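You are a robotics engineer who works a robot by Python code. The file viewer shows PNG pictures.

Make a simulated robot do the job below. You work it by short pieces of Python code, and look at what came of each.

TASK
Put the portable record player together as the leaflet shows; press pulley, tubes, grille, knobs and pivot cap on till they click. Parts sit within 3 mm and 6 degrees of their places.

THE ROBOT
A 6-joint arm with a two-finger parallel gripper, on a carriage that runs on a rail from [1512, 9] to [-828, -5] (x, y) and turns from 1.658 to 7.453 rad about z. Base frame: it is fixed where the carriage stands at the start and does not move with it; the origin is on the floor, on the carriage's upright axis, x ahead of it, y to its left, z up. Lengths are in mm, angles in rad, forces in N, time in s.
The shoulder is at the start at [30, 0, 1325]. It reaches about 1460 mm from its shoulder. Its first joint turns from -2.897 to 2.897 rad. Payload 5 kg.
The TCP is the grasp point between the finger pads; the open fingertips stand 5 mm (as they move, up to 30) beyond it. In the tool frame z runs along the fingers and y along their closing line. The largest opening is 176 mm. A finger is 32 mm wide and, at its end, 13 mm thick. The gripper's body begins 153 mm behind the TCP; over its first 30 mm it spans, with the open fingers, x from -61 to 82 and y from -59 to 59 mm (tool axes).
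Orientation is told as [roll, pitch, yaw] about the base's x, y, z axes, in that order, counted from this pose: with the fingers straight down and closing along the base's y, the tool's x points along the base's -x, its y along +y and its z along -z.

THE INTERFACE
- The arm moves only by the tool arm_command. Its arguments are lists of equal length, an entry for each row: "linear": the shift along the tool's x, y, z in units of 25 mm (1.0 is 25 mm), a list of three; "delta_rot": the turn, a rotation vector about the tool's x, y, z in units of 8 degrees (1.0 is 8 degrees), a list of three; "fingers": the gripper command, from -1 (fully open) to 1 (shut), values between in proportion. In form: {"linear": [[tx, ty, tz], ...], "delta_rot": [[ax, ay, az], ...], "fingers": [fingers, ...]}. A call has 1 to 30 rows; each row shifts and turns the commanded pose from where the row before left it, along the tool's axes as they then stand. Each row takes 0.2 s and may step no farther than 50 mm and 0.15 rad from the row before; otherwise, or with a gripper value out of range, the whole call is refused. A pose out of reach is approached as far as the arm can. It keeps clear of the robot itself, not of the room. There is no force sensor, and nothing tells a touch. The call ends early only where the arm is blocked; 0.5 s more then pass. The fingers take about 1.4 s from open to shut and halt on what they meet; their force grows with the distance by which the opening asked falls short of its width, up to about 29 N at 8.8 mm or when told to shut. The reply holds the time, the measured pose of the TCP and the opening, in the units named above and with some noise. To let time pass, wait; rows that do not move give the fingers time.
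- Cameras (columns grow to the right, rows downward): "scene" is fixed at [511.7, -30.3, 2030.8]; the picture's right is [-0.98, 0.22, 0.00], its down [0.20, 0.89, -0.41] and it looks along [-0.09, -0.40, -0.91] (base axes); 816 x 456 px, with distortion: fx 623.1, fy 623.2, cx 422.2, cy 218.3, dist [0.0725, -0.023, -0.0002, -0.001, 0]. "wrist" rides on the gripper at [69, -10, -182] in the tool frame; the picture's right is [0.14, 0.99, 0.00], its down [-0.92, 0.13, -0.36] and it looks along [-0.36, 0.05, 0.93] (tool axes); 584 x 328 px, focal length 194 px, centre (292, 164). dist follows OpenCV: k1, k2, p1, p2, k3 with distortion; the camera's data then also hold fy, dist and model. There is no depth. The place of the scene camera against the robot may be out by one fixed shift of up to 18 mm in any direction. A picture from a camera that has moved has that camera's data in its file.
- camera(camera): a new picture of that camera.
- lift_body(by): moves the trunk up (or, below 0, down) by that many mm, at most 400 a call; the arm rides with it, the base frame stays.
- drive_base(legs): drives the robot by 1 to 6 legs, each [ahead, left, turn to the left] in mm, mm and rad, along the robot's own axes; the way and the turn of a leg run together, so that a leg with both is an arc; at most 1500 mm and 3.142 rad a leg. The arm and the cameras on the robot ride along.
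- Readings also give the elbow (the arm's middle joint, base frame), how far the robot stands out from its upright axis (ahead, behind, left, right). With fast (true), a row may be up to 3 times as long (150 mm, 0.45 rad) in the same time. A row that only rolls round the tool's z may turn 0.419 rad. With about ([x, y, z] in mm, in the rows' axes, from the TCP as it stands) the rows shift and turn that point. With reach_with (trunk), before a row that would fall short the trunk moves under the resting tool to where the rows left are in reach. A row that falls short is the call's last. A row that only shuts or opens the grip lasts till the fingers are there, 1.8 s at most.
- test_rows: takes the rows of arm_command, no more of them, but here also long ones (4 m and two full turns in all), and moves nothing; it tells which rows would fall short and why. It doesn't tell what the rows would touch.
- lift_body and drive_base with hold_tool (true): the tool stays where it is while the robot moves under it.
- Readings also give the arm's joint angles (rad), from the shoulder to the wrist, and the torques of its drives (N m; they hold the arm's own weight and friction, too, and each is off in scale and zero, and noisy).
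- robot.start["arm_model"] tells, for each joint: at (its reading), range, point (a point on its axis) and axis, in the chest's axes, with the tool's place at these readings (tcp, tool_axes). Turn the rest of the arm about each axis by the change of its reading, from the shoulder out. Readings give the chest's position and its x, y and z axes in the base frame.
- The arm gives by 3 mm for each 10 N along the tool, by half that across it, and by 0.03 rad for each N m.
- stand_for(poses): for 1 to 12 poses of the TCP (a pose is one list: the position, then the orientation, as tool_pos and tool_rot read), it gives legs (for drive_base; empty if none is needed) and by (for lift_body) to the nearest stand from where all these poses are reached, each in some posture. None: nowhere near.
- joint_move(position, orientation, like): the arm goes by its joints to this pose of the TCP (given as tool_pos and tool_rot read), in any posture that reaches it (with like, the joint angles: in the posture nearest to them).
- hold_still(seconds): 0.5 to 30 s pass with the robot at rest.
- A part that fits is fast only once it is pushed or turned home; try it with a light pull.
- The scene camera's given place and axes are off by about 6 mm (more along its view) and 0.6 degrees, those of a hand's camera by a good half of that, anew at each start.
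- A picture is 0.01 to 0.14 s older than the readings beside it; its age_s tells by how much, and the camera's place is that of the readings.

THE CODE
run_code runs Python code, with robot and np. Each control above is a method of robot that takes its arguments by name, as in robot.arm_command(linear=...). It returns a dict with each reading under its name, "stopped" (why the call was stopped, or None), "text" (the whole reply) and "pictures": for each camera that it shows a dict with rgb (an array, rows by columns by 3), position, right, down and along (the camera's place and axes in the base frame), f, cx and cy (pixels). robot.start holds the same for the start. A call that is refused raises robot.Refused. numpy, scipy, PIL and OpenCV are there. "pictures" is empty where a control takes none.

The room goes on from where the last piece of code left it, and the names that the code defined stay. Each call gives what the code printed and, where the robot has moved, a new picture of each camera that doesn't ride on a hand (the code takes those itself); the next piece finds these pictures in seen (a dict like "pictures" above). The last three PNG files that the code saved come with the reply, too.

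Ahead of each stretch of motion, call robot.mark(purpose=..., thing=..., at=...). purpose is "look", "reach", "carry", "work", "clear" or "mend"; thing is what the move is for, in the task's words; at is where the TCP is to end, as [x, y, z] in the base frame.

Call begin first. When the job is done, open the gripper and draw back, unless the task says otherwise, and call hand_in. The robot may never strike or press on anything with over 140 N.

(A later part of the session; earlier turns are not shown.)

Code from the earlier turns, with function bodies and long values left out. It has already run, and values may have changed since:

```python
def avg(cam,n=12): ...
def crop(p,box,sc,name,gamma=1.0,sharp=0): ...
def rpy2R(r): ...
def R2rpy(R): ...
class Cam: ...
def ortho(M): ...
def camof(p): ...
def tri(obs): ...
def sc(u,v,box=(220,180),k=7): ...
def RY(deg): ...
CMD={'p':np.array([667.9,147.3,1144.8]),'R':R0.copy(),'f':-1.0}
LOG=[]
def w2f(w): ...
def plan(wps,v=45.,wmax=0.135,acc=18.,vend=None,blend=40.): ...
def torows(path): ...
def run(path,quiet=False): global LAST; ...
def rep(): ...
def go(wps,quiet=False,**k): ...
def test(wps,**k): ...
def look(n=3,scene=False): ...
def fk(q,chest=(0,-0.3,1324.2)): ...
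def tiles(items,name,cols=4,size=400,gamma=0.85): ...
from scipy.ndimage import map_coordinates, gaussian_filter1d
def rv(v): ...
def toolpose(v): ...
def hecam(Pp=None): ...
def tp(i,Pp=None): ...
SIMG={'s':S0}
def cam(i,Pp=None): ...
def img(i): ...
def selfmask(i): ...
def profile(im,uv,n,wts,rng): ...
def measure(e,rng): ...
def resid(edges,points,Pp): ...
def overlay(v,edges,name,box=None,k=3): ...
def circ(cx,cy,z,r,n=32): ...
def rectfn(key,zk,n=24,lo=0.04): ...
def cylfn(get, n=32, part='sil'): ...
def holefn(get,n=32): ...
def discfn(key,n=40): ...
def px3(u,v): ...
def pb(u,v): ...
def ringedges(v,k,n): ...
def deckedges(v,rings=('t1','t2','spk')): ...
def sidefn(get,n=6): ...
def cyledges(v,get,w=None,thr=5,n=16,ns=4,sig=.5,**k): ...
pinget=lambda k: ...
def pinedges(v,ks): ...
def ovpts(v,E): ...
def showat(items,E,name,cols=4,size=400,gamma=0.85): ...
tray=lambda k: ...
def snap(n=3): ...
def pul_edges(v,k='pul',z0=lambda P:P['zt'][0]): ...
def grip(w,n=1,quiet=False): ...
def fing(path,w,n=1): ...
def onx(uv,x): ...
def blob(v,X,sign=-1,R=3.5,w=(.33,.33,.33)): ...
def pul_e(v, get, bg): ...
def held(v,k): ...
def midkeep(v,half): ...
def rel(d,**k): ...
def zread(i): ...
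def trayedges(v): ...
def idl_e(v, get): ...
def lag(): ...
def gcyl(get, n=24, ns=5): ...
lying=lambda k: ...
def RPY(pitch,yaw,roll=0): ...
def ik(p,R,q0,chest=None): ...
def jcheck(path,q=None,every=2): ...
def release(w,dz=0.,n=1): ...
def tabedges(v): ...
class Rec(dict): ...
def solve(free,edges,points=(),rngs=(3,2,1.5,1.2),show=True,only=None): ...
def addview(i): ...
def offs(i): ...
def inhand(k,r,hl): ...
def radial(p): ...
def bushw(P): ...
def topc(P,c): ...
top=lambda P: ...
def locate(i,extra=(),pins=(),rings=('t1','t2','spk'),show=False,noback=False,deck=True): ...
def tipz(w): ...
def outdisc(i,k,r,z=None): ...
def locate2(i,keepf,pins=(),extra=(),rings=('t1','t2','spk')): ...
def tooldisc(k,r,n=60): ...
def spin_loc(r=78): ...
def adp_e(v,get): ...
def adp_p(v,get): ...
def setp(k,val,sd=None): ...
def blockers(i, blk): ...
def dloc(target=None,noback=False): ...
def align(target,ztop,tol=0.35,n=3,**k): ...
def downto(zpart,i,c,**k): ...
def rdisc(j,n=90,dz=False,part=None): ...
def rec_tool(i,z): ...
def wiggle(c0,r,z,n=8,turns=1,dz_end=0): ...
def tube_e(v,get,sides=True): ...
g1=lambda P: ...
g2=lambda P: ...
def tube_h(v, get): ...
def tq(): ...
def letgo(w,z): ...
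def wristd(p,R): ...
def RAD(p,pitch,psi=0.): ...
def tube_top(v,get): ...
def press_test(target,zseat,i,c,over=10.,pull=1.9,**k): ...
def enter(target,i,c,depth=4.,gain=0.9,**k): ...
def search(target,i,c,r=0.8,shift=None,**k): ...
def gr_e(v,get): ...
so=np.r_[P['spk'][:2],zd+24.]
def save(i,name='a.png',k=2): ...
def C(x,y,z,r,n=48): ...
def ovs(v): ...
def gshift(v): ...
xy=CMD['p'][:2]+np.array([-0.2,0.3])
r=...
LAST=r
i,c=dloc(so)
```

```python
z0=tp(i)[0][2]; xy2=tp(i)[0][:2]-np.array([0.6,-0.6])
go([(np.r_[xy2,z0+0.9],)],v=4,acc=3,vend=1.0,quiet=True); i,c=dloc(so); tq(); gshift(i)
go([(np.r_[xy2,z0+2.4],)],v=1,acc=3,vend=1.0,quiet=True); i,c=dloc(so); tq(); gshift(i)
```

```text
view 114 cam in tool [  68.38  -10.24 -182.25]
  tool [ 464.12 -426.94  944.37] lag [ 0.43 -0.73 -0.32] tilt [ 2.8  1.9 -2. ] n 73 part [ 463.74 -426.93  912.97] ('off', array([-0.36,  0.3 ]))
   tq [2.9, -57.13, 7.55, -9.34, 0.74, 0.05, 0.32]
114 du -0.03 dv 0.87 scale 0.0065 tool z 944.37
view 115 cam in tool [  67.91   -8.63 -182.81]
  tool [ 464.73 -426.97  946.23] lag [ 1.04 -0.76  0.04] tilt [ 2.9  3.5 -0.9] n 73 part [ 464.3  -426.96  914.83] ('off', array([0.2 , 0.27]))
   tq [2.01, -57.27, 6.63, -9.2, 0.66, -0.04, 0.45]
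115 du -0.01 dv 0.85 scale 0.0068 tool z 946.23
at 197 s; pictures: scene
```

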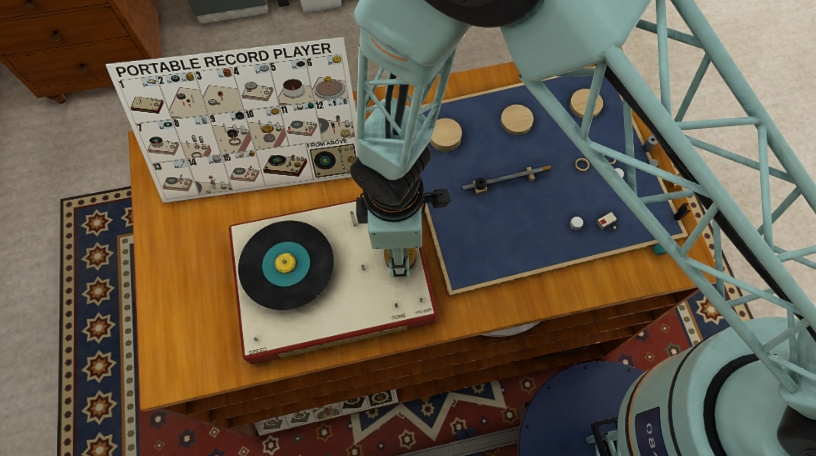

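```python
x,y=so[:2]
def prof(v,z=913.9,rs=np.arange(36,8,-1.)):
    p,R=tp(v) if not isinstance(v,str) else (None,None)
    cm=cam(v); d=cm.pos[:2]-[x,y]; d/=np.linalg.norm(d); th=np.arctan2(d[1],d[0]); out=[]
    for r_ in rs:
        X=np.array([[x+r_*np.cos(th+a),y+r_*np.sin(th+a),z] for a in np.linspace(-.25,.25,9)]); u=cm.proj(X)
        out.append([map_coordinates(img(v)[...,k],[u[:,1],u[:,0]],order=3).mean() for k in range(3)])
    return np.array(out)
rs=np.arange(36,8,-1.)
A={v:prof(v) for v in (109,110,95,93,87)}
print('r  ',list(A))
for n,r_ in enumerate(rs): print(int(r_),*[str(np.round(A[v][n]).astype(int)).ljust(15) for v in A])
for v in A:
    cm=cam(v); print(v,cm.pos)
items=[(img(v),cam(v).proj(np.r_[x,y,915]),45) for v in (87,80,109,110)]
tiles(items,'a.png',cols=2,size=600,gamma=0.5)
```

```text
r   [109, 110, 95, 93, 87]
36 [118 122 110]   [102 104  93]   [110 113 102]   [112 115 104]   [135 140 129]  
35 [113 116 105]   [96 98 87]      [105 108  97]   [106 109  99]   [123 127 117]  
34 [109 112 101]   [90 92 81]      [ 99 102  91]   [102 104  94]   [ 99 102  92]  
33 [105 107  96]   [87 87 76]      [92 93 84]      [98 98 88]      [75 76 67]     
32 [95 94 85]      [81 79 69]      [81 80 71]      [89 88 78]      [67 66 57]     
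31 [79 77 68]      [73 69 59]      [70 68 59]      [77 73 65]      [66 63 55]     
30 [60 57 50]      [56 50 40]      [54 51 44]      [58 53 46]      [60 56 48]     
29 [40 37 31]      [39 31 18]      [34 30 25]      [37 32 26]      [54 49 41]     
28 [27 23 19]      [59 47 28]      [22 18 14]      [23 19 15]      [64 60 52]     
27 [27 21 18]      [96 81 54]      [19 15 13]      [19 16 14]      [95 94 85]     
26 [32 25 20]      [116  98  63]   [15 12 10]      [18 16 14]      [130 131 121]  
25 [41 29 22]      [116  97  53]   [12  9  8]      [19 17 15]      [149 152 141]  
24 [56 39 27]      [110  90  39]   [15 14 13]      [23 20 19]      [153 157 144]  
23 [74 53 33]      [103  82  27]   [21 21 20]      [27 23 22]      [153 158 144]  
22 [90 66 36]      [99 78 22]      [24 26 25]      [29 25 25]      [156 161 147]  
21 [101  77  36]   [98 77 21]      [24 26 26]      [29 26 25]      [161 166 152]  
20 [109  85  35]   [98 77 21]      [23 26 26]      [27 25 25]      [165 170 157]  
19 [108  86  30]   [99 78 22]      [23 26 27]      [25 24 24]      [167 173 160]  
18 [103  82  24]   [100  78  23]   [22 25 27]      [23 24 23]      [169 175 162]  
17 [100  79  21]   [98 76 25]      [21 25 27]      [22 23 23]      [171 177 164]  
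16 [100  79  21]   [92 71 23]      [21 25 27]      [21 23 24]      [173 179 166]  
15 [101  79  22]   [85 65 19]      [20 24 26]      [20 23 25]      [174 180 168]  
14 [102  80  24]   [87 66 20]      [20 23 25]      [20 23 25]      [175 181 169]  
13 [101  80  25]   [95 74 24]      [19 23 25]      [20 23 25]      [176 182 170]  
12 [98 77 26]      [102  80  26]   [19 22 25]      [19 22 24]      [176 182 171]  
11 [90 69 23]      [105  83  26]   [19 22 24]      [18 21 24]      [177 183 172]  
10 [80 61 17]      [105  83  26]   [18 21 24]      [18 21 23]      [178 184 173]  
9 [79 60 16]      [102  81  25]   [18 21 23]      [17 21 23]      [179 185 174]  
109 [ 395.94 -424.39 1170.07]
110 [ 396.22 -424.78 1146.92]
95 [ 396.65 -425.27 1135.34]
93 [ 396.95 -425.19 1149.65]
87 [ 441.56 -536.31 1162.02]
at 197 s; pictures: a.png
```

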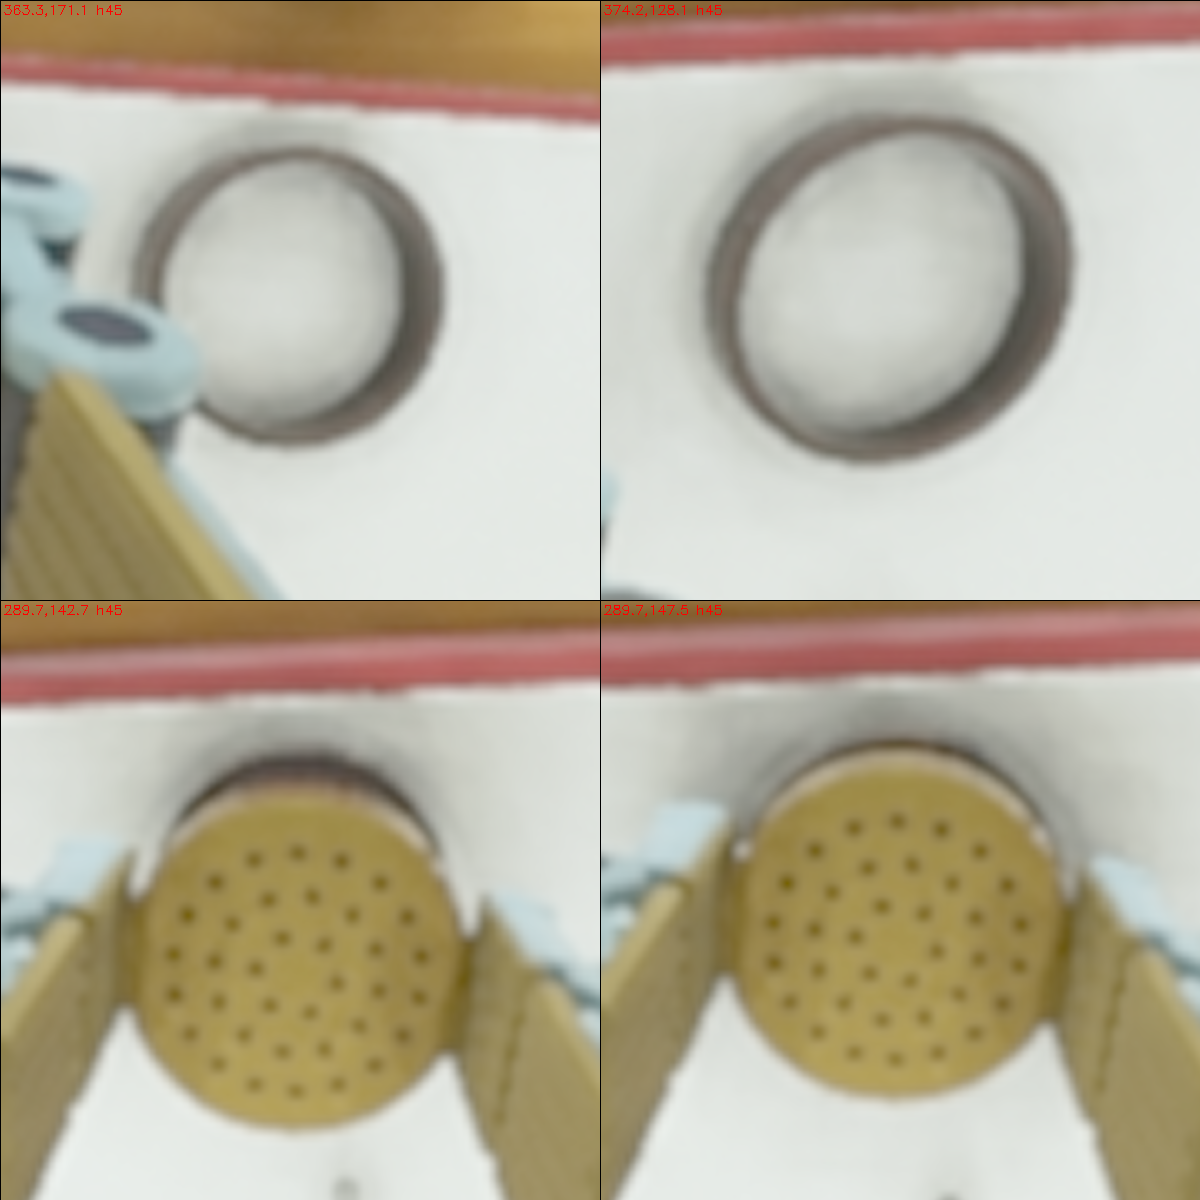

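```python
robot.mark(purpose='mend',thing='grille',at=[464.1,-427.2,975.0])
xy=np.array([463.5,-426.5])
go([(np.r_[xy,975.5],)],v=8,acc=3,vend=3,quiet=True); i,c=dloc(so); tq(); gshift(i)
A={v:prof(v) for v in (i,109)}
for n,r_ in enumerate(rs[:18]): print(int(r_),*[str(np.round(A[v][n]).astype(int)).ljust(15) for v in A])
SIMG['s8']=avg('scene',6)
items=[(img(i),cam(i).proj(np.r_[so[:2],925]),45),(SIMG['s8'],cam('s').proj(np.r_[so[:2],930]),30)]
tiles(items,'a.png',cols=2,size=600,gamma=0.6)
```

```text
view 116 cam in tool [  67.56  -10.26 -181.25]
  tool [ 464.01 -427.65  975.24] lag [ 0.51 -1.15 -0.26] tilt [ 2.   1.8 -0.4] n 73 part [ 463.64 -427.67  943.85] ('off', array([-0.47, -0.44]))
   tq [3.0, -58.1, 6.8, -10.21, 0.37, 0.35, 0.47]
116 du -0.01 dv 0.81 scale 0.0066 tool z 975.24
36 [119 122 110]   [118 122 110]  
35 [114 117 106]   [113 116 105]  
34 [110 112 102]   [109 112 101]  
33 [105 106  96]   [105 107  96]  
32 [92 91 83]      [95 94 85]     
31 [76 74 66]      [79 77 68]     
30 [58 54 48]      [60 57 50]     
29 [39 35 30]      [40 37 31]     
28 [28 23 20]      [27 23 19]     
27 [29 22 18]      [27 21 18]     
26 [38 29 23]      [32 25 20]     
25 [56 43 32]      [41 29 22]     
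24 [77 59 42]      [56 39 27]     
23 [91 69 44]      [74 53 33]     
22 [96 74 40]      [90 66 36]     
21 [97 74 32]      [101  77  36]  
20 [95 73 25]      [109  85  35]  
19 [93 72 21]      [108  86  30]
at 198 s; pictures: scene, a.png
```

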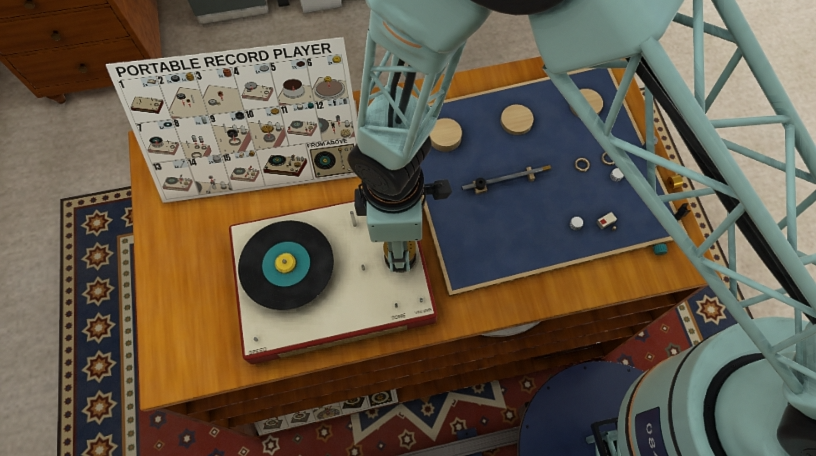

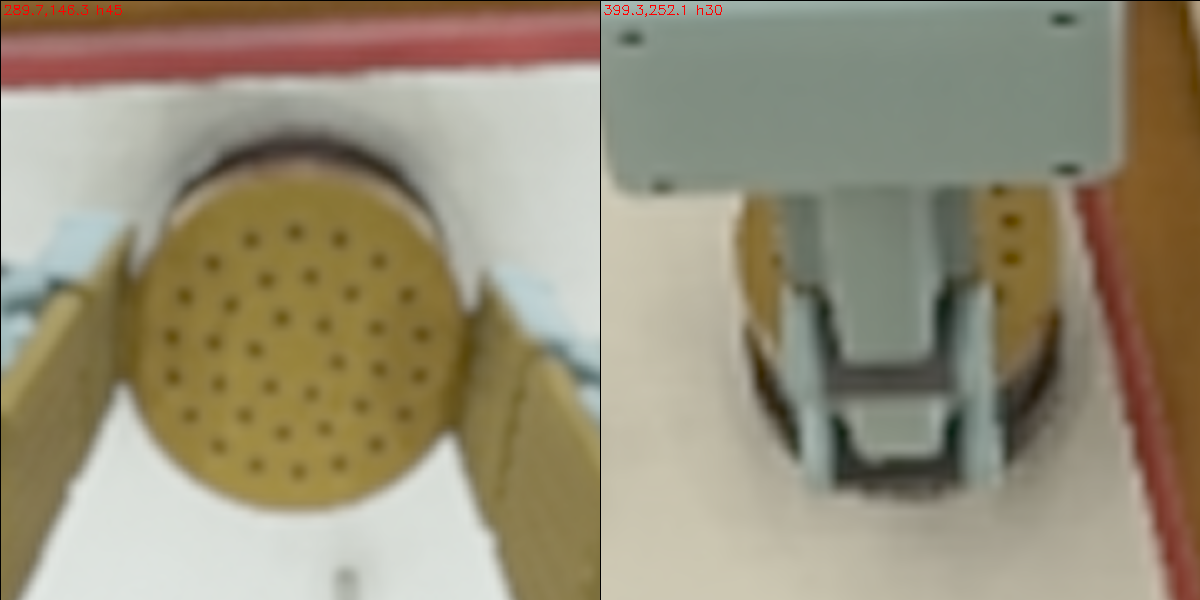

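```python
robot.mark(purpose='look',thing='speaker',at=[479.5,-426.5,975.5])
go([(np.r_[xy+[16,0],975.5],)],v=8,acc=4,vend=3,quiet=True); i,c=dloc(so); tq()
SIMG['s9']=avg('scene',6)
items=[(img(i),cam(i).proj(np.r_[so[:2],925]),45),(SIMG['s9'],cam('s').proj(np.r_[so[:2],930]),30)]
tiles(items,'a.png',cols=2,size=600,gamma=0.6)
```

```text
view 117 cam in tool [  67.2  -10.7 -182.4]
  tool [ 480.63 -427.51  975.33] lag [ 1.13 -1.01 -0.17] tilt [ 1.4  3.2 -0.3] n 88 part [ 480.21 -427.55  943.93] ('off', array([16.11, -0.32]))
   tq [4.19, -57.69, 6.34, -10.56, 0.36, 0.15, 0.58]
at 200 s; pictures: scene, a.png
```

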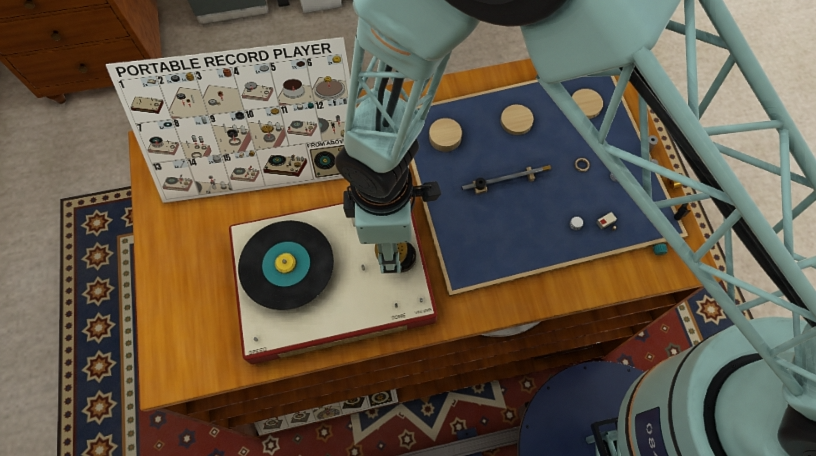

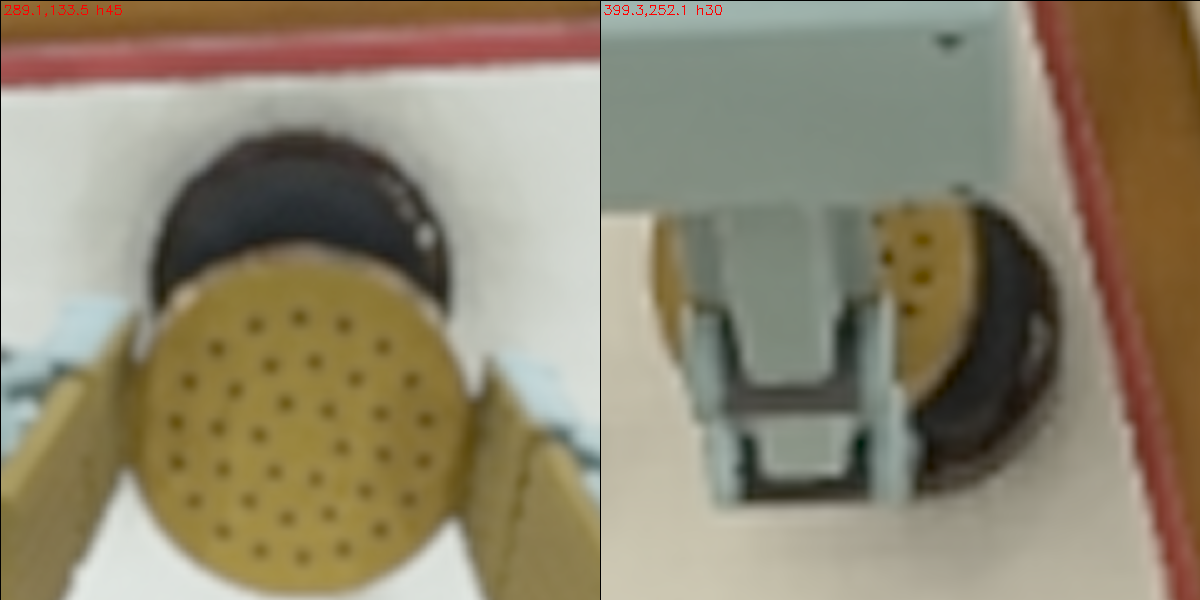

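```python
setp('h',[0.3,-0.14,29.6])
robot.mark(purpose='carry',thing='grille',at=[464.1,-427.2,944.5])
xy=np.array([463.7,-426.4])
go([(np.r_[xy,968.],),(np.r_[xy,956.5],)],v=8,acc=4,vend=3,blend=6,quiet=True); i,c=dloc(so); tq()
i,c,ok=enter(so,i,c,depth=8.5); print(ok)
```

```text
view 118 cam in tool [  68.63   -9.18 -183.14]
  tool [ 465.85 -428.59  954.19] lag [ 2.15 -2.19 -2.31] tilt [2.5 3.5 0.1] n 79 part [ 465.42 -428.6   924.59] ('off', array([ 1.32, -1.37]))
   tq [3.6, -60.74, 7.81, -10.88, 0.47, 0.26, 0.72]
view 119 cam in tool [  67.45  -10.73 -182.14]
  tool [ 463.92 -426.12  946.08] lag [ 1.41 -0.95 -1.55] tilt [ 1.9  3.4 -0.7] n 73 part [ 463.5  -426.15  916.48] ('off', array([-0.6 ,  1.09]))
   tq [1.48, -59.23, 7.73, -8.03, 0.45, 0.51, 0.53]
True
at 202 s; pictures: scene
```

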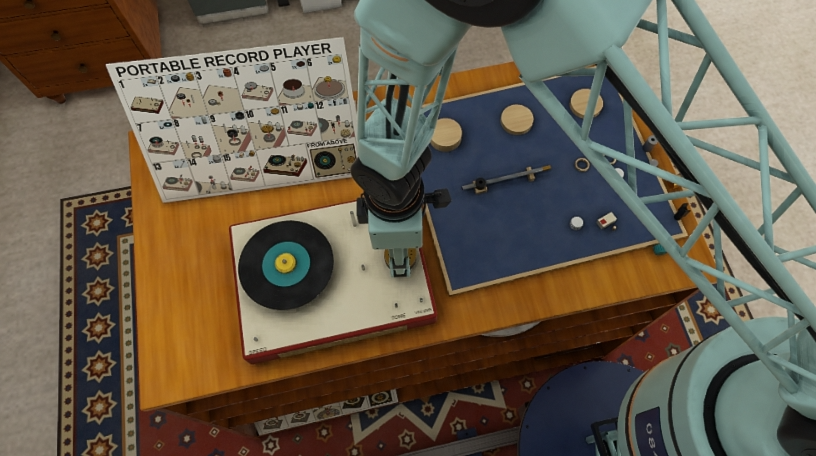

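```python
xy=CMD['p'][:2]+np.array([0.6,-1.0])
go([(np.r_[xy,944.8],)],v=2.5,acc=3,vend=2,quiet=True); i,c=dloc(so); tq(); gshift(i)
letgo(69,944.8)
robot.mark(purpose='work',thing='grille',at=[464.1,-427.2,956.0])
path=plan([(np.r_[xy,962.],None,69)],v=10,acc=6,vend=4)
path=fing(path,0,1); run(path)
go([(np.r_[xy,954.],)],v=4,acc=4,vend=2.5,quiet=True); i,c=dloc(so); tq(); print(LAST['tool_pos'],LAST['width']); save(i)
```

```text
view 120 cam in tool [  69.85  -10.85 -182.28]
  tool [ 464.1  -426.78  944.62] lag [ 0.99 -0.61 -0.18] tilt [-1.1  2.2 -2.7] n 72 part [ 463.72 -426.9   915.02] ('off', array([-0.39,  0.34]))
   tq [3.52, -57.65, 6.97, -9.53, 0.99, 0.84, -0.25]
120 du -0.02 dv 0.83 scale 0.0057 tool z 944.62
t 206.0 pos [463.9, -426.4, 960.2] err [ 0.8 -0.2 -1.8] rerr mrad [ 3. -2. -0.] w 0.0 tq [3.62, -58.41, 6.51, -8.84, 0.49, 0.14, 0.61]
view 121 cam in tool [  67.66  -10.33 -181.6 ]
  tool [ 464.48 -426.55  954.58] lag [ 1.36 -0.38  0.58] tilt [ 3.5  0.1 -1.7] n 79 part [ 464.15 -426.53  924.98] ('off', array([0.05, 0.7 ]))
   tq [2.73, -55.48, 7.42, -8.72, 0.43, -0.1, 0.4]
[464.6, -425.8, 956.1] 0.0
at 207 s; pictures: scene, a.png
```

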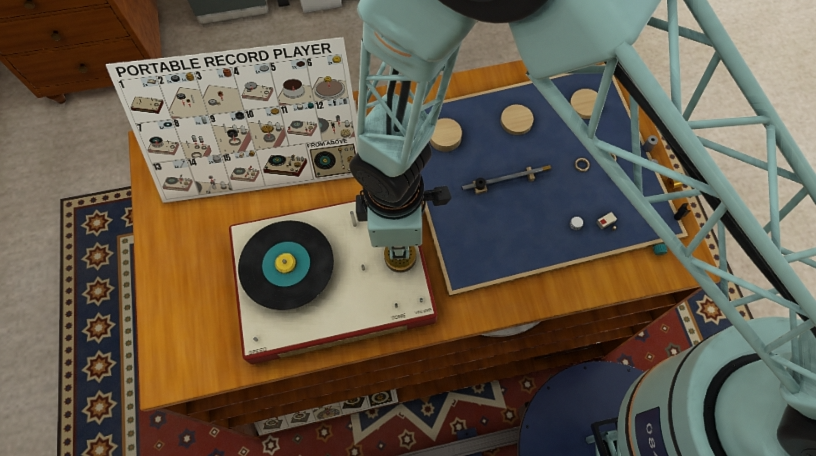

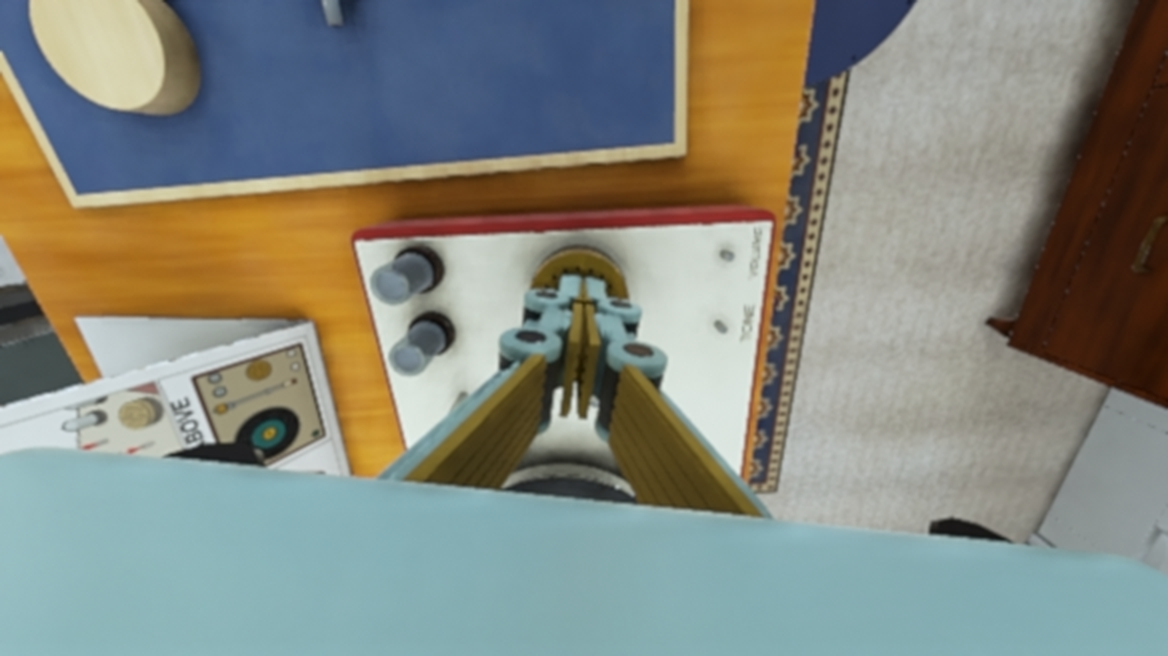

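```python
go([(np.r_[xy,942.],)],v=4,acc=4,vend=3,quiet=True); i,c=dloc(so); tq(); print(LAST['tool_pos'],LAST['width'])
go([(np.r_[xy,933.],)],v=3,acc=4,vend=2,quiet=True); i,c=dloc(so); tq(); print(LAST['tool_pos'],LAST['width'],LAST['stopped']); print(LAST['text'])
```

```text
view 122 cam in tool [  67.55  -11.19 -181.04]
  tool [ 464.32 -426.53  954.1 ] lag [ 1.2  -0.36 12.1 ] tilt [ 2.3 -3.9 -1.4] n 79 part [ 464.11 -426.55  924.49] ('off', array([0.01, 0.69]))
   tq [6.23, -36.02, 4.96, -6.89, -2.02, -0.29, 2.43]
[464.4, -425.8, 955.6] 0.0
view 123 cam in tool [  69.23  -10.03 -181.73]
  tool [ 464.4  -426.7   953.84] lag [ 1.28 -0.54 20.84] tilt [ 9.5 -4.7 -0.7] n 79 part [ 464.22 -426.51  924.24] ('off', array([0.11, 0.73]))
   tq [1.03, -19.66, 7.4, -1.74, -0.83, -0.64, 2.15]
[464.6, -426.6, 954.6] 0.0 None
t: 208.7
tool_pos: [464.6, -426.6, 954.6]
tool_rot: [0.011, -0.003, -0.175]
width: 0.0
joint angles: [0.782, 0.801, 0.0, 2.194, 0.066, 0.152, -0.672]
joint torques: [1.03, -19.66, 7.4, -1.74, -0.83, -0.64, 2.15]
elbow: [382.8, -351.5, 1748.2]
joints allow a turn about the tool's z of: [3.665, -2.443]
trunk travel left (down, up): [-292.0, 58.0]
robot x, y, heading: [-1.2, -5.5, 0.003]
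stands out: [1743.0, 1059.0, 309.0, 497.0]
chest position: [-1.9, 1.5, 1325.4]
chest axes: [[1.0, -0.0006, 0.0013], [0.0006, 1.0, -0.0007], [-0.0013, 0.0007, 1.0]]
at 209 s; pictures: scene
```

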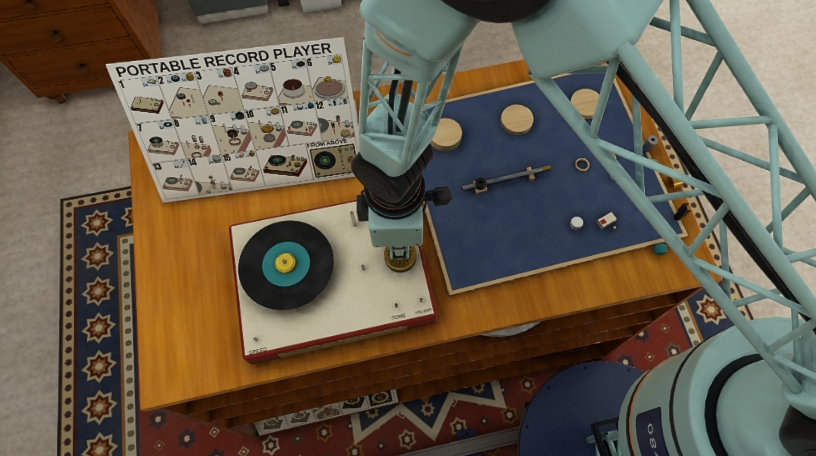

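```python
path=plan([(np.r_[xy,960.5],None,0)],v=8,acc=6,vend=4)
path=fing(path,69,1); run(path,quiet=True)
i,c=dloc(so); tq()
SIMG['s10']=avg('scene',6)
for v in (104,i):
    setp('gt',[464.1,-427.2,926.5,30.04],[3,3,5,0.01])
    kk=lambda uv,X,v=v:np.abs((X-tp(v)[0])@tp(v)[1][:,0])>(19 if v==104 else 8)
    E=[dict(v=v,fn=discfn('gt',60),w=(-.3,-.2,.8),thr=6,sig=.4,keep=lambda uv,X:X[:,0]>464+(8 if v!=104 else 20),nomask=True)]
    solve(['gt'],E,rngs=(2,1.5,1.2))
tiles([(img(v),cam(v).proj(np.r_[so[:2],925]),45,cam(v).proj(C(464.1,-427.2,926.5,30.04))) for v in (104,i)],'a.png',cols=2,size=700)
```

```text
view 124 cam in tool [  68.15  -10.63 -181.49]
  tool [ 463.37 -426.66  959.7 ] lag [ 0.26 -0.49 -0.8 ] tilt [ 2.  -0.2 -1.4] n 72 part [ 463.06 -426.69  930.1 ] ('off', array([-1.05,  0.55]))
   tq [2.82, -58.07, 5.98, -10.04, 0.46, -0.1, 0.63]
n 0 med|r| None
  gt [ 464.1  -427.2   926.5    30.04] +- [3.   3.   5.   0.01]
n 0 med|r| None
  gt [ 464.1  -427.2   926.5    30.04] +- [3.   3.   5.   0.01]
at 211 s; pictures: scene, a.png
```

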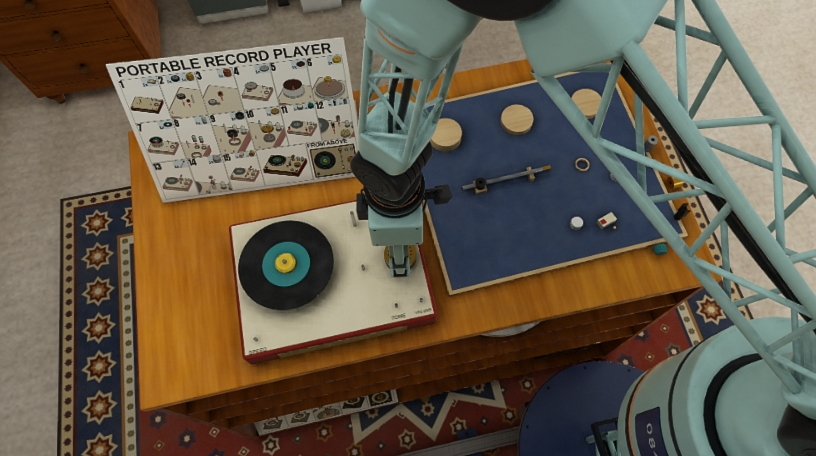

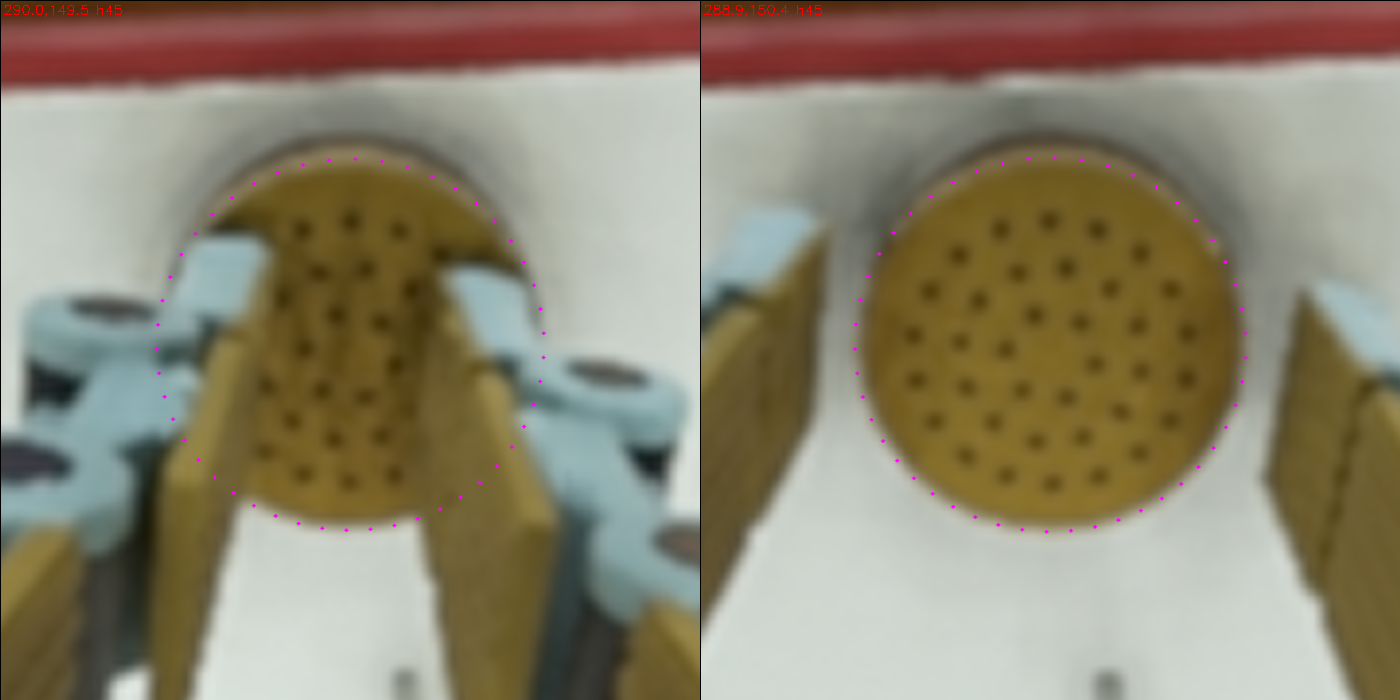

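```python
setp('h',[0.3,-0.14,31.6])
xy=np.array([463.6,-426.7])
path=plan([(np.r_[xy,947.],None,69)],v=6,acc=5,vend=3); path=fing(path,30,1); run(path)
i,c=dloc(so); tq(); gshift(i); z0=tp(i)[0][2]; m0=LAST['tool_pos']
go([(np.r_[xy,948.2],)],v=1.5,acc=2,vend=1.2,quiet=True); i,c=dloc(so); tq(); gshift(i); print(tp(i)[0][2]-z0,m0,LAST['tool_pos'],CMD['p'])
```

```text
t 212.3 pos [463.5, -428.0, 944.6] err [-0.1 -1.3 -2.4] rerr mrad [ 2.  1. -1.] w 59.7 tq [2.64, -60.01, 6.21, -8.98, 0.27, 0.11, 0.72]
view 125 cam in tool [  66.92   -8.76 -183.95]
  tool [ 464.21 -426.88  945.29] lag [ 0.61 -0.18 -1.71] tilt [ 2.5  0.9 -2.5] n 73 part [ 463.86 -426.88  913.69] ('off', array([-0.25,  0.35]))
   tq [2.64, -60.01, 6.21, -8.98, 0.27, 0.11, 0.72]
125 du -0.03 dv 0.58 scale 0.0030 tool z 945.29
view 126 cam in tool [  66.92   -8.76 -183.95]
  tool [ 464.2  -426.88  945.35] lag [ 0.6  -0.18 -2.85] tilt [ 2.4  0.6 -2.5] n 73 part [ 463.86 -426.89  913.75] ('off', array([-0.24,  0.35]))
   tq [2.65, -63.82, 6.65, -10.23, 0.36, -0.14, 0.59]
126 du -0.02 dv 0.54 scale 0.0037 tool z 945.35
0.05226578563315343 [463.5, -428.0, 944.6] [463.5, -428.0, 944.6] [ 463.6 -426.7  948.2]
at 213 s; pictures: scene
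```

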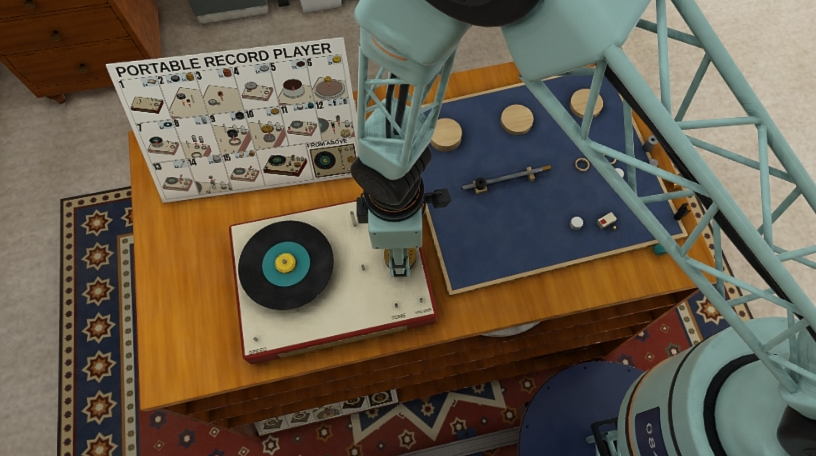

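```python
go([(np.r_[xy,949.2],)],v=1.5,acc=2,vend=1.2,quiet=True); i,c=dloc(so); tq(); gshift(i); print(tp(i)[0][2]-z0,m0,LAST['tool_pos'],CMD['p'])
```

```text
view 127 cam in tool [  69.87  -12.13 -182.65]
  tool [ 464.45 -427.06  947.59] lag [ 0.85 -0.36 -1.61] tilt [ 2.6  1.4 -2.3] n 75 part [ 464.09 -427.06  915.99] ('off', array([-0.01,  0.17]))
   tq [4.02, -58.59, 5.89, -10.18, 0.6, 0.09, 0.59]
127 du -0.02 dv 0.51 scale 0.0040 tool z 947.59
2.2986609899610357 [463.5, -428.0, 944.6] [465.6, -426.4, 947.7] [ 463.6 -426.7  949.2]
at 214 s; pictures: scene
```

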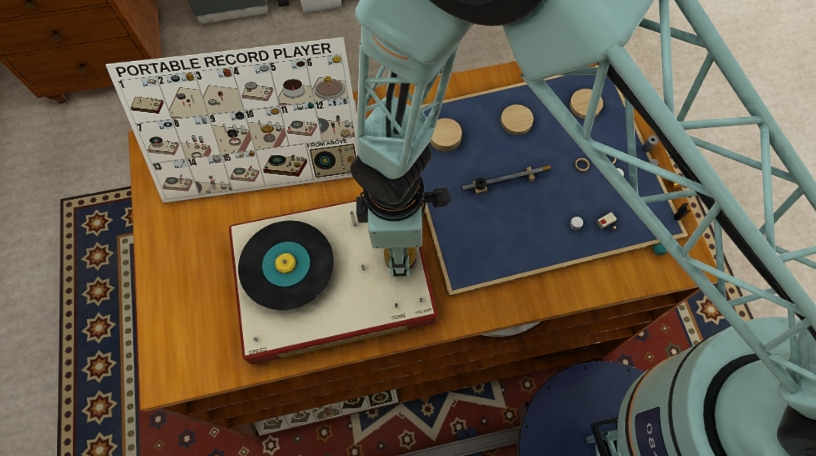

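```python
for n in range(1,len(LOG)):
    (c0,r0),(c1,r1)=LOG[n-1],LOG[n]
    d=c1['p']-c0['p']
    if np.linalg.norm(d)<3.2: print(n,np.round(c1['p'],0),'dcmd',np.round(d,1),'dmeas',np.round(np.array(r1['tool_pos'])-r0['tool_pos'],1),'lagz %.1f'%(r1['tool_pos'][2]-c1['p'][2]),'w',r0['width'],r1['width'],'dq',np.round((np.array(r1['joint angles'])-r0['joint angles'])[[0,1,3,5]]*1000).astype(int),'tq2',r0['joint torques'][1],r1['joint torques'][1])
print()
for n in range(72,101):
    cm,r=LOG[n]; print(n,np.round(cm['p'],1),np.round(r['tool_pos'],1),r['width'],r['joint torques'][1],r['joint torques'][3])
```

```text
14 [ 681. -409.  930.] dcmd [0. 0. 0.] dmeas [ 0.   0.  -0.2] lagz 1.3 w 16.7 23.6 dq [-2  0  0 -2] tq2 -70.03 -68.64
22 [ 681. -409.  942.] dcmd [0.  0.  1.7] dmeas [0.  0.1 0.1] lagz -1.8 w 11.7 11.7 dq [ 0  2 -2  2] tq2 -71.75 -74.23
23 [ 681. -409.  939.] dcmd [ 0.   0.  -2.8] dmeas [-0.6 -0.4  0.4] lagz 1.4 w 11.7 25.8 dq [0 0 0 0] tq2 -74.23 -69.66
30 [ 710. -412.  929.] dcmd [0. 0. 0.] dmeas [ 0.1  0.3 -0.5] lagz 2.0 w 42.2 54.1 dq [-1  0  0  0] tq2 -66.5 -67.94
33 [  24. -358.  871.] dcmd [0. 0. 0.] dmeas [0.4 0.5 0.8] lagz 1.4 w 34.7 20.5 dq [-1  0  0  0] tq2 -59.34 -59.98
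38 [ 656. -436.  934.] dcmd [0. 0. 0.] dmeas [-0.4 -0.5  0.4] lagz 0.6 w 20.5 25.9 dq [-4  0  2 -5] tq2 -63.51 -63.04
42 [ 673. -449.  965.] dcmd [-1.7  0.  -2. ] dmeas [-1.6 -0.5 -2. ] lagz 0.7 w 155.6 155.6 dq [ 1  2  3 -5] tq2 -74.26 -75.39
46 [ 674. -449.  928.] dcmd [ 0.   0.  -2.5] dmeas [ 0.8 -0.2 -2.8] lagz 0.4 w 155.6 155.6 dq [ 0  4 -2 -2] tq2 -76.58 -74.91
47 [ 674. -449.  926.] dcmd [ 0.   0.  -2.5] dmeas [-0.4 -0.5 -2.4] lagz 0.5 w 155.6 155.6 dq [ 0  3  0 -3] tq2 -74.91 -77.38
48 [ 674. -449.  923.] dcmd [ 0.   0.  -2.5] dmeas [-0.1 -0.1 -2.1] lagz 0.9 w 155.6 155.6 dq [ 0  2  0 -2] tq2 -77.38 -73.86
49 [ 674. -449.  922.] dcmd [ 0.   0.  -1.5] dmeas [ 0.4 -0.2 -1.2] lagz 1.2 w 155.6 155.6 dq [ 0  2  0 -2] tq2 -73.86 -74.41
57 [ 674. -449.  963.] dcmd [ 0.4 -0.1  1.6] dmeas [-0.2 -0.3  1.7] lagz 1.4 w 133.7 133.7 dq [ 0 -1 -2  3] tq2 -69.71 -69.18
60 [ 674. -448.  943.] dcmd [0. 0. 0.] dmeas [-1.5  0.3 -3.6] lagz 1.4 w 133.7 146.6 dq [ 0  3  0 -4] tq2 -63.37 -70.99
69 [ -11. -711.  859.] dcmd [ 0.  0. -3.] dmeas [ 0.7 -0.1 -3.6] lagz 1.5 w 175.7 175.7 dq [ 0  6  0 -5] tq2 -68.09 -70.43
70 [ -11. -711.  859.] dcmd [0. 0. 0.] dmeas [-1.4 -0.4 -0.2] lagz 1.3 w 175.7 174.4 dq [ 0  0  2 -4] tq2 -70.43 -67.64
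73 [ 674. -449.  934.] dcmd [ 0.1  1.  -0.3] dmeas [0.  1.7 0.7] lagz 4.9 w 174.4 174.4 dq [ 0 -2  6 -6] tq2 -65.17 -67.16
74 [ 674. -449.  934.] dcmd [0.5 0.2 0.2] dmeas [ 0.5 -0.7 -2.9] lagz 1.8 w 174.4 174.4 dq [ 0  3 -6  2] tq2 -67.16 -71.57
76 [ 674. -449.  927.] dcmd [0. 0. 0.] dmeas [-0.1  0.   0. ] lagz 1.9 w 174.4 176.0 dq [-2  0  0  0] tq2 -71.27 -72.62
81 [ 487. -525.  956.] dcmd [-0.1  0.5 -1. ] dmeas [-1.  -0.1 -2.1] lagz 2.1 w 21.6 21.6 dq [ 2  0  4 -3] tq2 -64.83 -64.65
82 [ 488. -525.  955.] dcmd [ 1.   0.2 -1. ] dmeas [ 3.   1.7 -1.9] lagz 1.2 w 21.6 21.6 dq [-4  4 -4  2] tq2 -64.65 -64.52
83 [ 487. -525.  955.] dcmd [-1.  -0.4 -0.4] dmeas [-0.9 -2.3 -0.9] lagz 0.7 w 21.6 21.6 dq [ 2  0  2 -2] tq2 -64.52 -65.58
90 [ 487. -525.  946.] dcmd [ 0.   0.  -1.9] dmeas [ 0.  -0.1  0.2] lagz 1.0 w 21.6 35.7 dq [2 0 0 0] tq2 -68.01 -64.3
98 [ 454. -525.  950.] dcmd [ 0.  0. -2.] dmeas [ 0.6 -1.1  0. ] lagz 0.5 w 21.6 33.7 dq [-2  1 -2  2] tq2 -73.21 -66.69
104 [ 464. -427.  946.] dcmd [0.  0.  2.8] dmeas [ 0.   0.  -0.1] lagz 0.2 w 51.7 63.5 dq [ 1  0  0 -2] tq2 -52.83 -60.24
111 [ 463. -428.  948.] dcmd [0.  0.  1.8] dmeas [ 0.2 -1.5  0.4] lagz -1.0 w 59.7 59.7 dq [ 0 -1 -2  6] tq2 -60.99 -59.56
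114 [ 463. -427.  945.] dcmd [0.  0.  0.5] dmeas [ 0.5 -1.2 -0.3] lagz -0.2 w 59.7 68.7 dq [ 2  0 -2  0] tq2 -56.1 -59.49
120 [ 464. -427.  948.] dcmd [0.  0.  1.5] dmeas [ 1.8 -0.6  1.4] lagz -0.9 w 59.8 59.8 dq [ 0 -2  0  1] tq2 -59.74 -56.86
126 [ 464. -426.  946.] dcmd [0.  0.  1.5] dmeas [-0.1 -0.8  1.9] lagz 0.1 w 59.6 59.6 dq [-1 -3 -2  6] tq2 -57.13 -57.27
131 [ 463. -426.  945.] dcmd [ 0.6 -1.  -2.8] dmeas [ 1.3 -0.6 -1.9] lagz -0.2 w 59.6 59.6 dq [ 0  1  0 -5] tq2 -59.23 -57.65
132 [ 463. -426.  945.] dcmd [0. 0. 0.] dmeas [-0.9  0.3 -1.4] lagz -1.6 w 59.6 69.2 dq [ 0  4 -1  0] tq2 -57.65 -61.13
139 [ 464. -427.  948.] dcmd [0.  0.  1.2] dmeas [0. 0. 0.] lagz -3.6 w 59.7 59.7 dq [ 0 -1  0  0] tq2 -60.01 -63.82
140 [ 464. -427.  949.] dcmd [0. 0. 1.] dmeas [2.1 1.6 3.1] lagz -1.5 w 59.7 59.7 dq [ 0 -4  0  6] tq2 -63.82 -58.59

72 [ 673.8 -450.1  933.8] [ 674.  -450.2  937.7] 174.4 -65.17 -14.75
73 [ 673.9 -449.1  933.5] [ 674.  -448.5  938.4] 174.4 -67.16 -14.08
74 [ 674.3 -448.9  933.7] [ 674.5 -449.2  935.5] 174.4 -71.57 -16.42
75 [ 674.3 -448.9  927.3] [ 675.  -448.7  929.2] 174.4 -71.27 -16.22
76 [ 674.3 -448.9  927.3] [ 674.9 -448.7  929.2] 176.0 -72.62 -16.32
77 [ 674.3 -448.9  987.3] [ 674.3 -448.8  988.6] 176.0 -71.31 -18.09
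78 [ 319.1 -471.6  935. ] [ 320.4 -470.2  938.5] 39.8 -56.09 -6.71
79 [ 318.2 -472.3  893.2] [ 318.8 -472.8  893.8] 21.6 -58.85 -4.19
80 [ 487.1 -525.4  957.2] [ 486.7 -525.2  960.4] 21.6 -64.83 -13.79
81 [ 487.  -524.9  956.2] [ 485.7 -525.3  958.3] 21.6 -64.65 -13.36
82 [ 487.9 -524.7  955.2] [ 488.7 -523.6  956.4] 21.6 -64.52 -12.41
83 [ 487.  -525.1  954.8] [ 487.8 -525.9  955.5] 21.6 -65.58 -14.21
84 [ 487.2 -524.9  950.3] [ 487.8 -523.4  951.6] 21.6 -63.22 -12.29
85 [ 487.2 -524.9  946.8] [ 487.6 -523.7  947.2] 21.6 -64.51 -12.79
86 [ 487.2 -524.9  943.3] [ 486.9 -524.2  947.1] 21.6 -58.59 -10.91
87 [ 487.2 -524.9  939.8] [ 486.8 -524.2  947. ] 21.6 -51.6 -10.7
88 [ 487.2 -524.9  936.3] [ 486.9 -524.1  947. ] 21.6 -45.66 -10.14
89 [ 487.2 -524.9  948.1] [ 486.9 -524.1  947. ] 21.6 -68.01 -12.0
90 [ 487.2 -524.9  946.2] [ 486.9 -524.2  947.2] 35.7 -64.3 -13.76
91 [ 177.1 -346.   928. ] [ 243.1 -384.2  983.9] 39.8 -48.51 -2.69
92 [ 180.  -354.3  929.2] [ 182.7 -354.9  929.6] 39.8 -54.56 -0.7
93 [ 179.4 -354.2  886.6] [ 179.1 -354.3  888.6] 21.6 -54.31 0.33
94 [ 453.6 -525.8  960.6] [ 452.9 -526.8  961.7] 21.6 -68.01 -14.66
95 [ 453.9 -525.2  953.6] [ 453.4 -527.   954.4] 21.6 -66.37 -13.32
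96 [ 453.9 -525.2  939.6] [ 454.3 -525.5  950.9] 21.6 -46.86 -14.0
97 [ 453.9 -525.2  952.4] [ 454.1 -525.4  950.9] 21.6 -73.21 -17.52
98 [ 453.9 -525.2  950.4] [ 454.7 -526.5  950.9] 33.7 -66.69 -14.26
99 [ 366.9 -400.8  912. ] [ 367.2 -400.3  913.5] 65.6 -57.09 -4.65
100 [ 366.3 -400.6  893. ] [ 366.8 -400.9  894.2] 51.7 -55.84 -3.02
at 214 s; pictures: none, as the robot has not moved
```

```python
robot.mark(purpose='mend',thing='grille',at=[464.1,-427.2,945.0])
setp('h',[0.3,-0.14,30.3])
xy=np.array([463.5,-426.5])
go([(np.r_[xy,972.],)],v=9,acc=4,vend=3,quiet=True)
go([(np.r_[xy,958.],)],v=6,acc=3,vend=2,quiet=True); i,c=dloc(so); tq()
i,c,ok=enter(so,i,c,depth=8.8,gain=0.6); print(ok)
```

```text
view 128 cam in tool [  68.35   -9.49 -183.19]
  tool [ 464.4  -427.66  956.47] lag [ 0.9  -1.16 -1.53] tilt [ 2.4 -0.2 -2.1] n 75 part [ 464.08 -427.68  926.17] ('off', array([-0.02, -0.44]))
   tq [1.64, -58.3, 6.07, -10.78, 0.42, 0.29, 0.54]
view 129 cam in tool [  67.71   -9.34 -181.82]
  tool [ 464.03 -427.18  946.94] lag [ 0.52 -0.95 -0.31] tilt [ 0.9 -1.8 -2.2] n 73 part [ 463.77 -427.24  916.64] ('off', array([-0.34, -0.  ]))
   tq [2.68, -58.49, 6.55, -9.53, 0.34, 0.23, 0.72]
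True
at 218 s; pictures: scene
```

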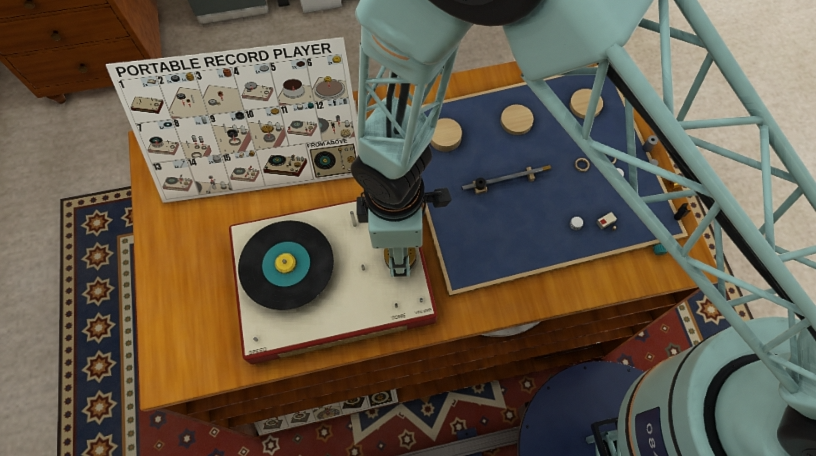

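```python
xy=CMD['p'][:2]+np.array([0.2,0.])
go([(np.r_[xy,945.2],)],v=2.5,acc=3,vend=2,quiet=True)
letgo(69,945.2)
robot.mark(purpose='work',thing='grille',at=[464.1,-427.2,954.0])
path=plan([(np.r_[xy,962.],None,69)],v=10,acc=6,vend=4)
path=fing(path,0,1); run(path,quiet=True)
go([(np.r_[xy,933.],)],v=4,acc=4,vend=2,quiet=True); i,c=dloc(so); tq()
path=plan([(np.r_[xy,960.5],None,0)],v=8,acc=6,vend=4)
path=fing(path,69,1); run(path,quiet=True)
xy=np.array([463.5,-426.7])
path=plan([(np.r_[xy,947.2],None,69)],v=6,acc=5,vend=2); path=fing(path,30,1); run(path)
i,c=dloc(so); tq(); gshift(i); z0=tp(i)[0][2]; m0=LAST['tool_pos']
```

```text
view 130 cam in tool [  67.86   -9.84 -183.05]
  tool [ 465.03 -426.27  953.66] lag [ 1.31 -0.03 20.66] tilt [ 3.  -3.5 -1.1] n 79 part [ 464.81 -426.26  923.36] ('off', array([0.71, 0.98]))
   tq [4.46, -18.63, 6.7, -3.89, 0.41, -0.34, 0.59]
t 227.3 pos [463.1, -427.6, 947.2] err [-0.4 -0.9  0. ] rerr mrad [ 7.  4. -0.] w 59.4 tq [3.28, -59.57, 5.88, -10.28, 0.39, 0.06, 0.69]
view 131 cam in tool [  67.99  -10.66 -182.63]
  tool [ 463.93 -427.56  946.56] lag [ 0.43 -0.86 -0.64] tilt [ 7.2  2.8 -1.5] n 73 part [ 463.52 -427.43  916.26] ('off', array([-0.58, -0.19]))
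   tq [3.28, -59.57, 5.88, -10.28, 0.39, 0.06, 0.69]
131 du -0.01 dv 0.41 scale -0.0014 tool z 946.56
at 227 s; pictures: scene
```

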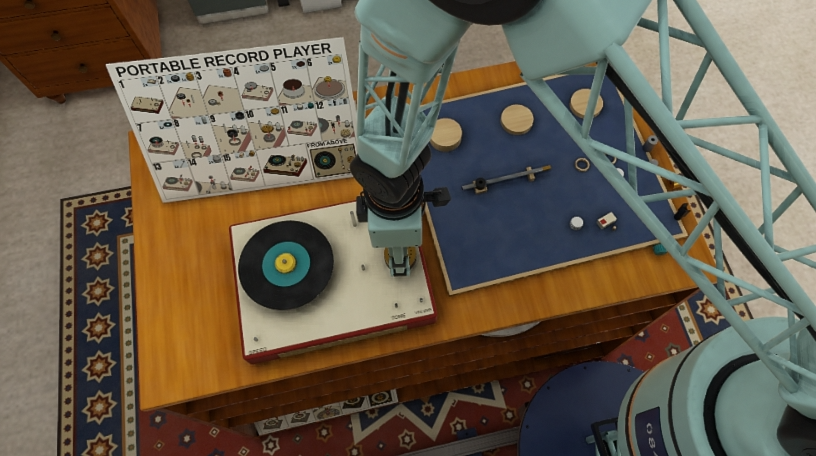

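```python
go([(np.r_[xy,948.1],)],v=1.5,acc=2,vend=1.2,quiet=True); i,c=dloc(so); tq(); gshift(i); print(tp(i)[0][2]-z0,m0,LAST['tool_pos'],CMD['p'])
```

```text
view 132 cam in tool [  68.01  -10.56 -182.63]
  tool [ 464.02 -427.57  946.5 ] lag [ 0.52 -0.87 -1.6 ] tilt [ 7.   2.9 -1.7] n 73 part [ 463.61 -427.45  916.2 ] ('off', array([-0.5 , -0.21]))
   tq [2.56, -59.46, 6.66, -10.25, 0.51, 0.11, 0.53]
132 du -0.01 dv 0.38 scale -0.0021 tool z 946.50
-0.06240093539315694 [463.1, -427.6, 947.2] [463.2, -427.6, 947.2] [ 463.5 -426.7  948.1]
at 228 s; pictures: scene
```

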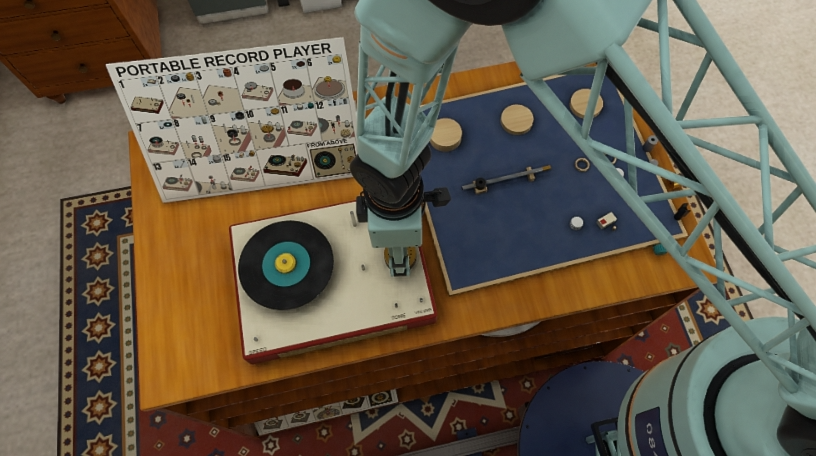

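```python
robot.mark(purpose='clear',thing='grille',at=[464.1,-427.2,1005.0])
letgo(70,CMD['p'][2]); i,c=dloc(so); tq(); print(LAST['tool_pos'])
rel([0,0,0.9],v=1.5,acc=2,vend=1.2,quiet=True); i,c=dloc(so); tq(); print(LAST['tool_pos'])
```

```text
view 133 cam in tool [  68.01  -10.56 -182.63]
  tool [ 463.99 -427.53  946.56] lag [ 0.49 -0.83 -1.54] tilt [ 7.   2.9 -1.4] n 73 part [ 463.58 -427.4   916.26] ('off', array([-0.52, -0.17]))
   tq [3.26, -59.62, 6.92, -9.82, 0.55, 0.14, 0.71]
[463.2, -427.6, 947.2]
view 134 cam in tool [  68.61   -9.46 -181.42]
  tool [ 464.1  -427.49  947.68] lag [ 0.6  -0.79 -1.32] tilt [ 7.4  3.5 -1.5] n 73 part [ 463.67 -427.35  917.38] ('off', array([-0.43, -0.12]))
   tq [3.83, -59.75, 7.31, -8.36, 0.44, 0.06, 0.56]
[464.8, -428.8, 948.4]
at 229 s; pictures: scene
```

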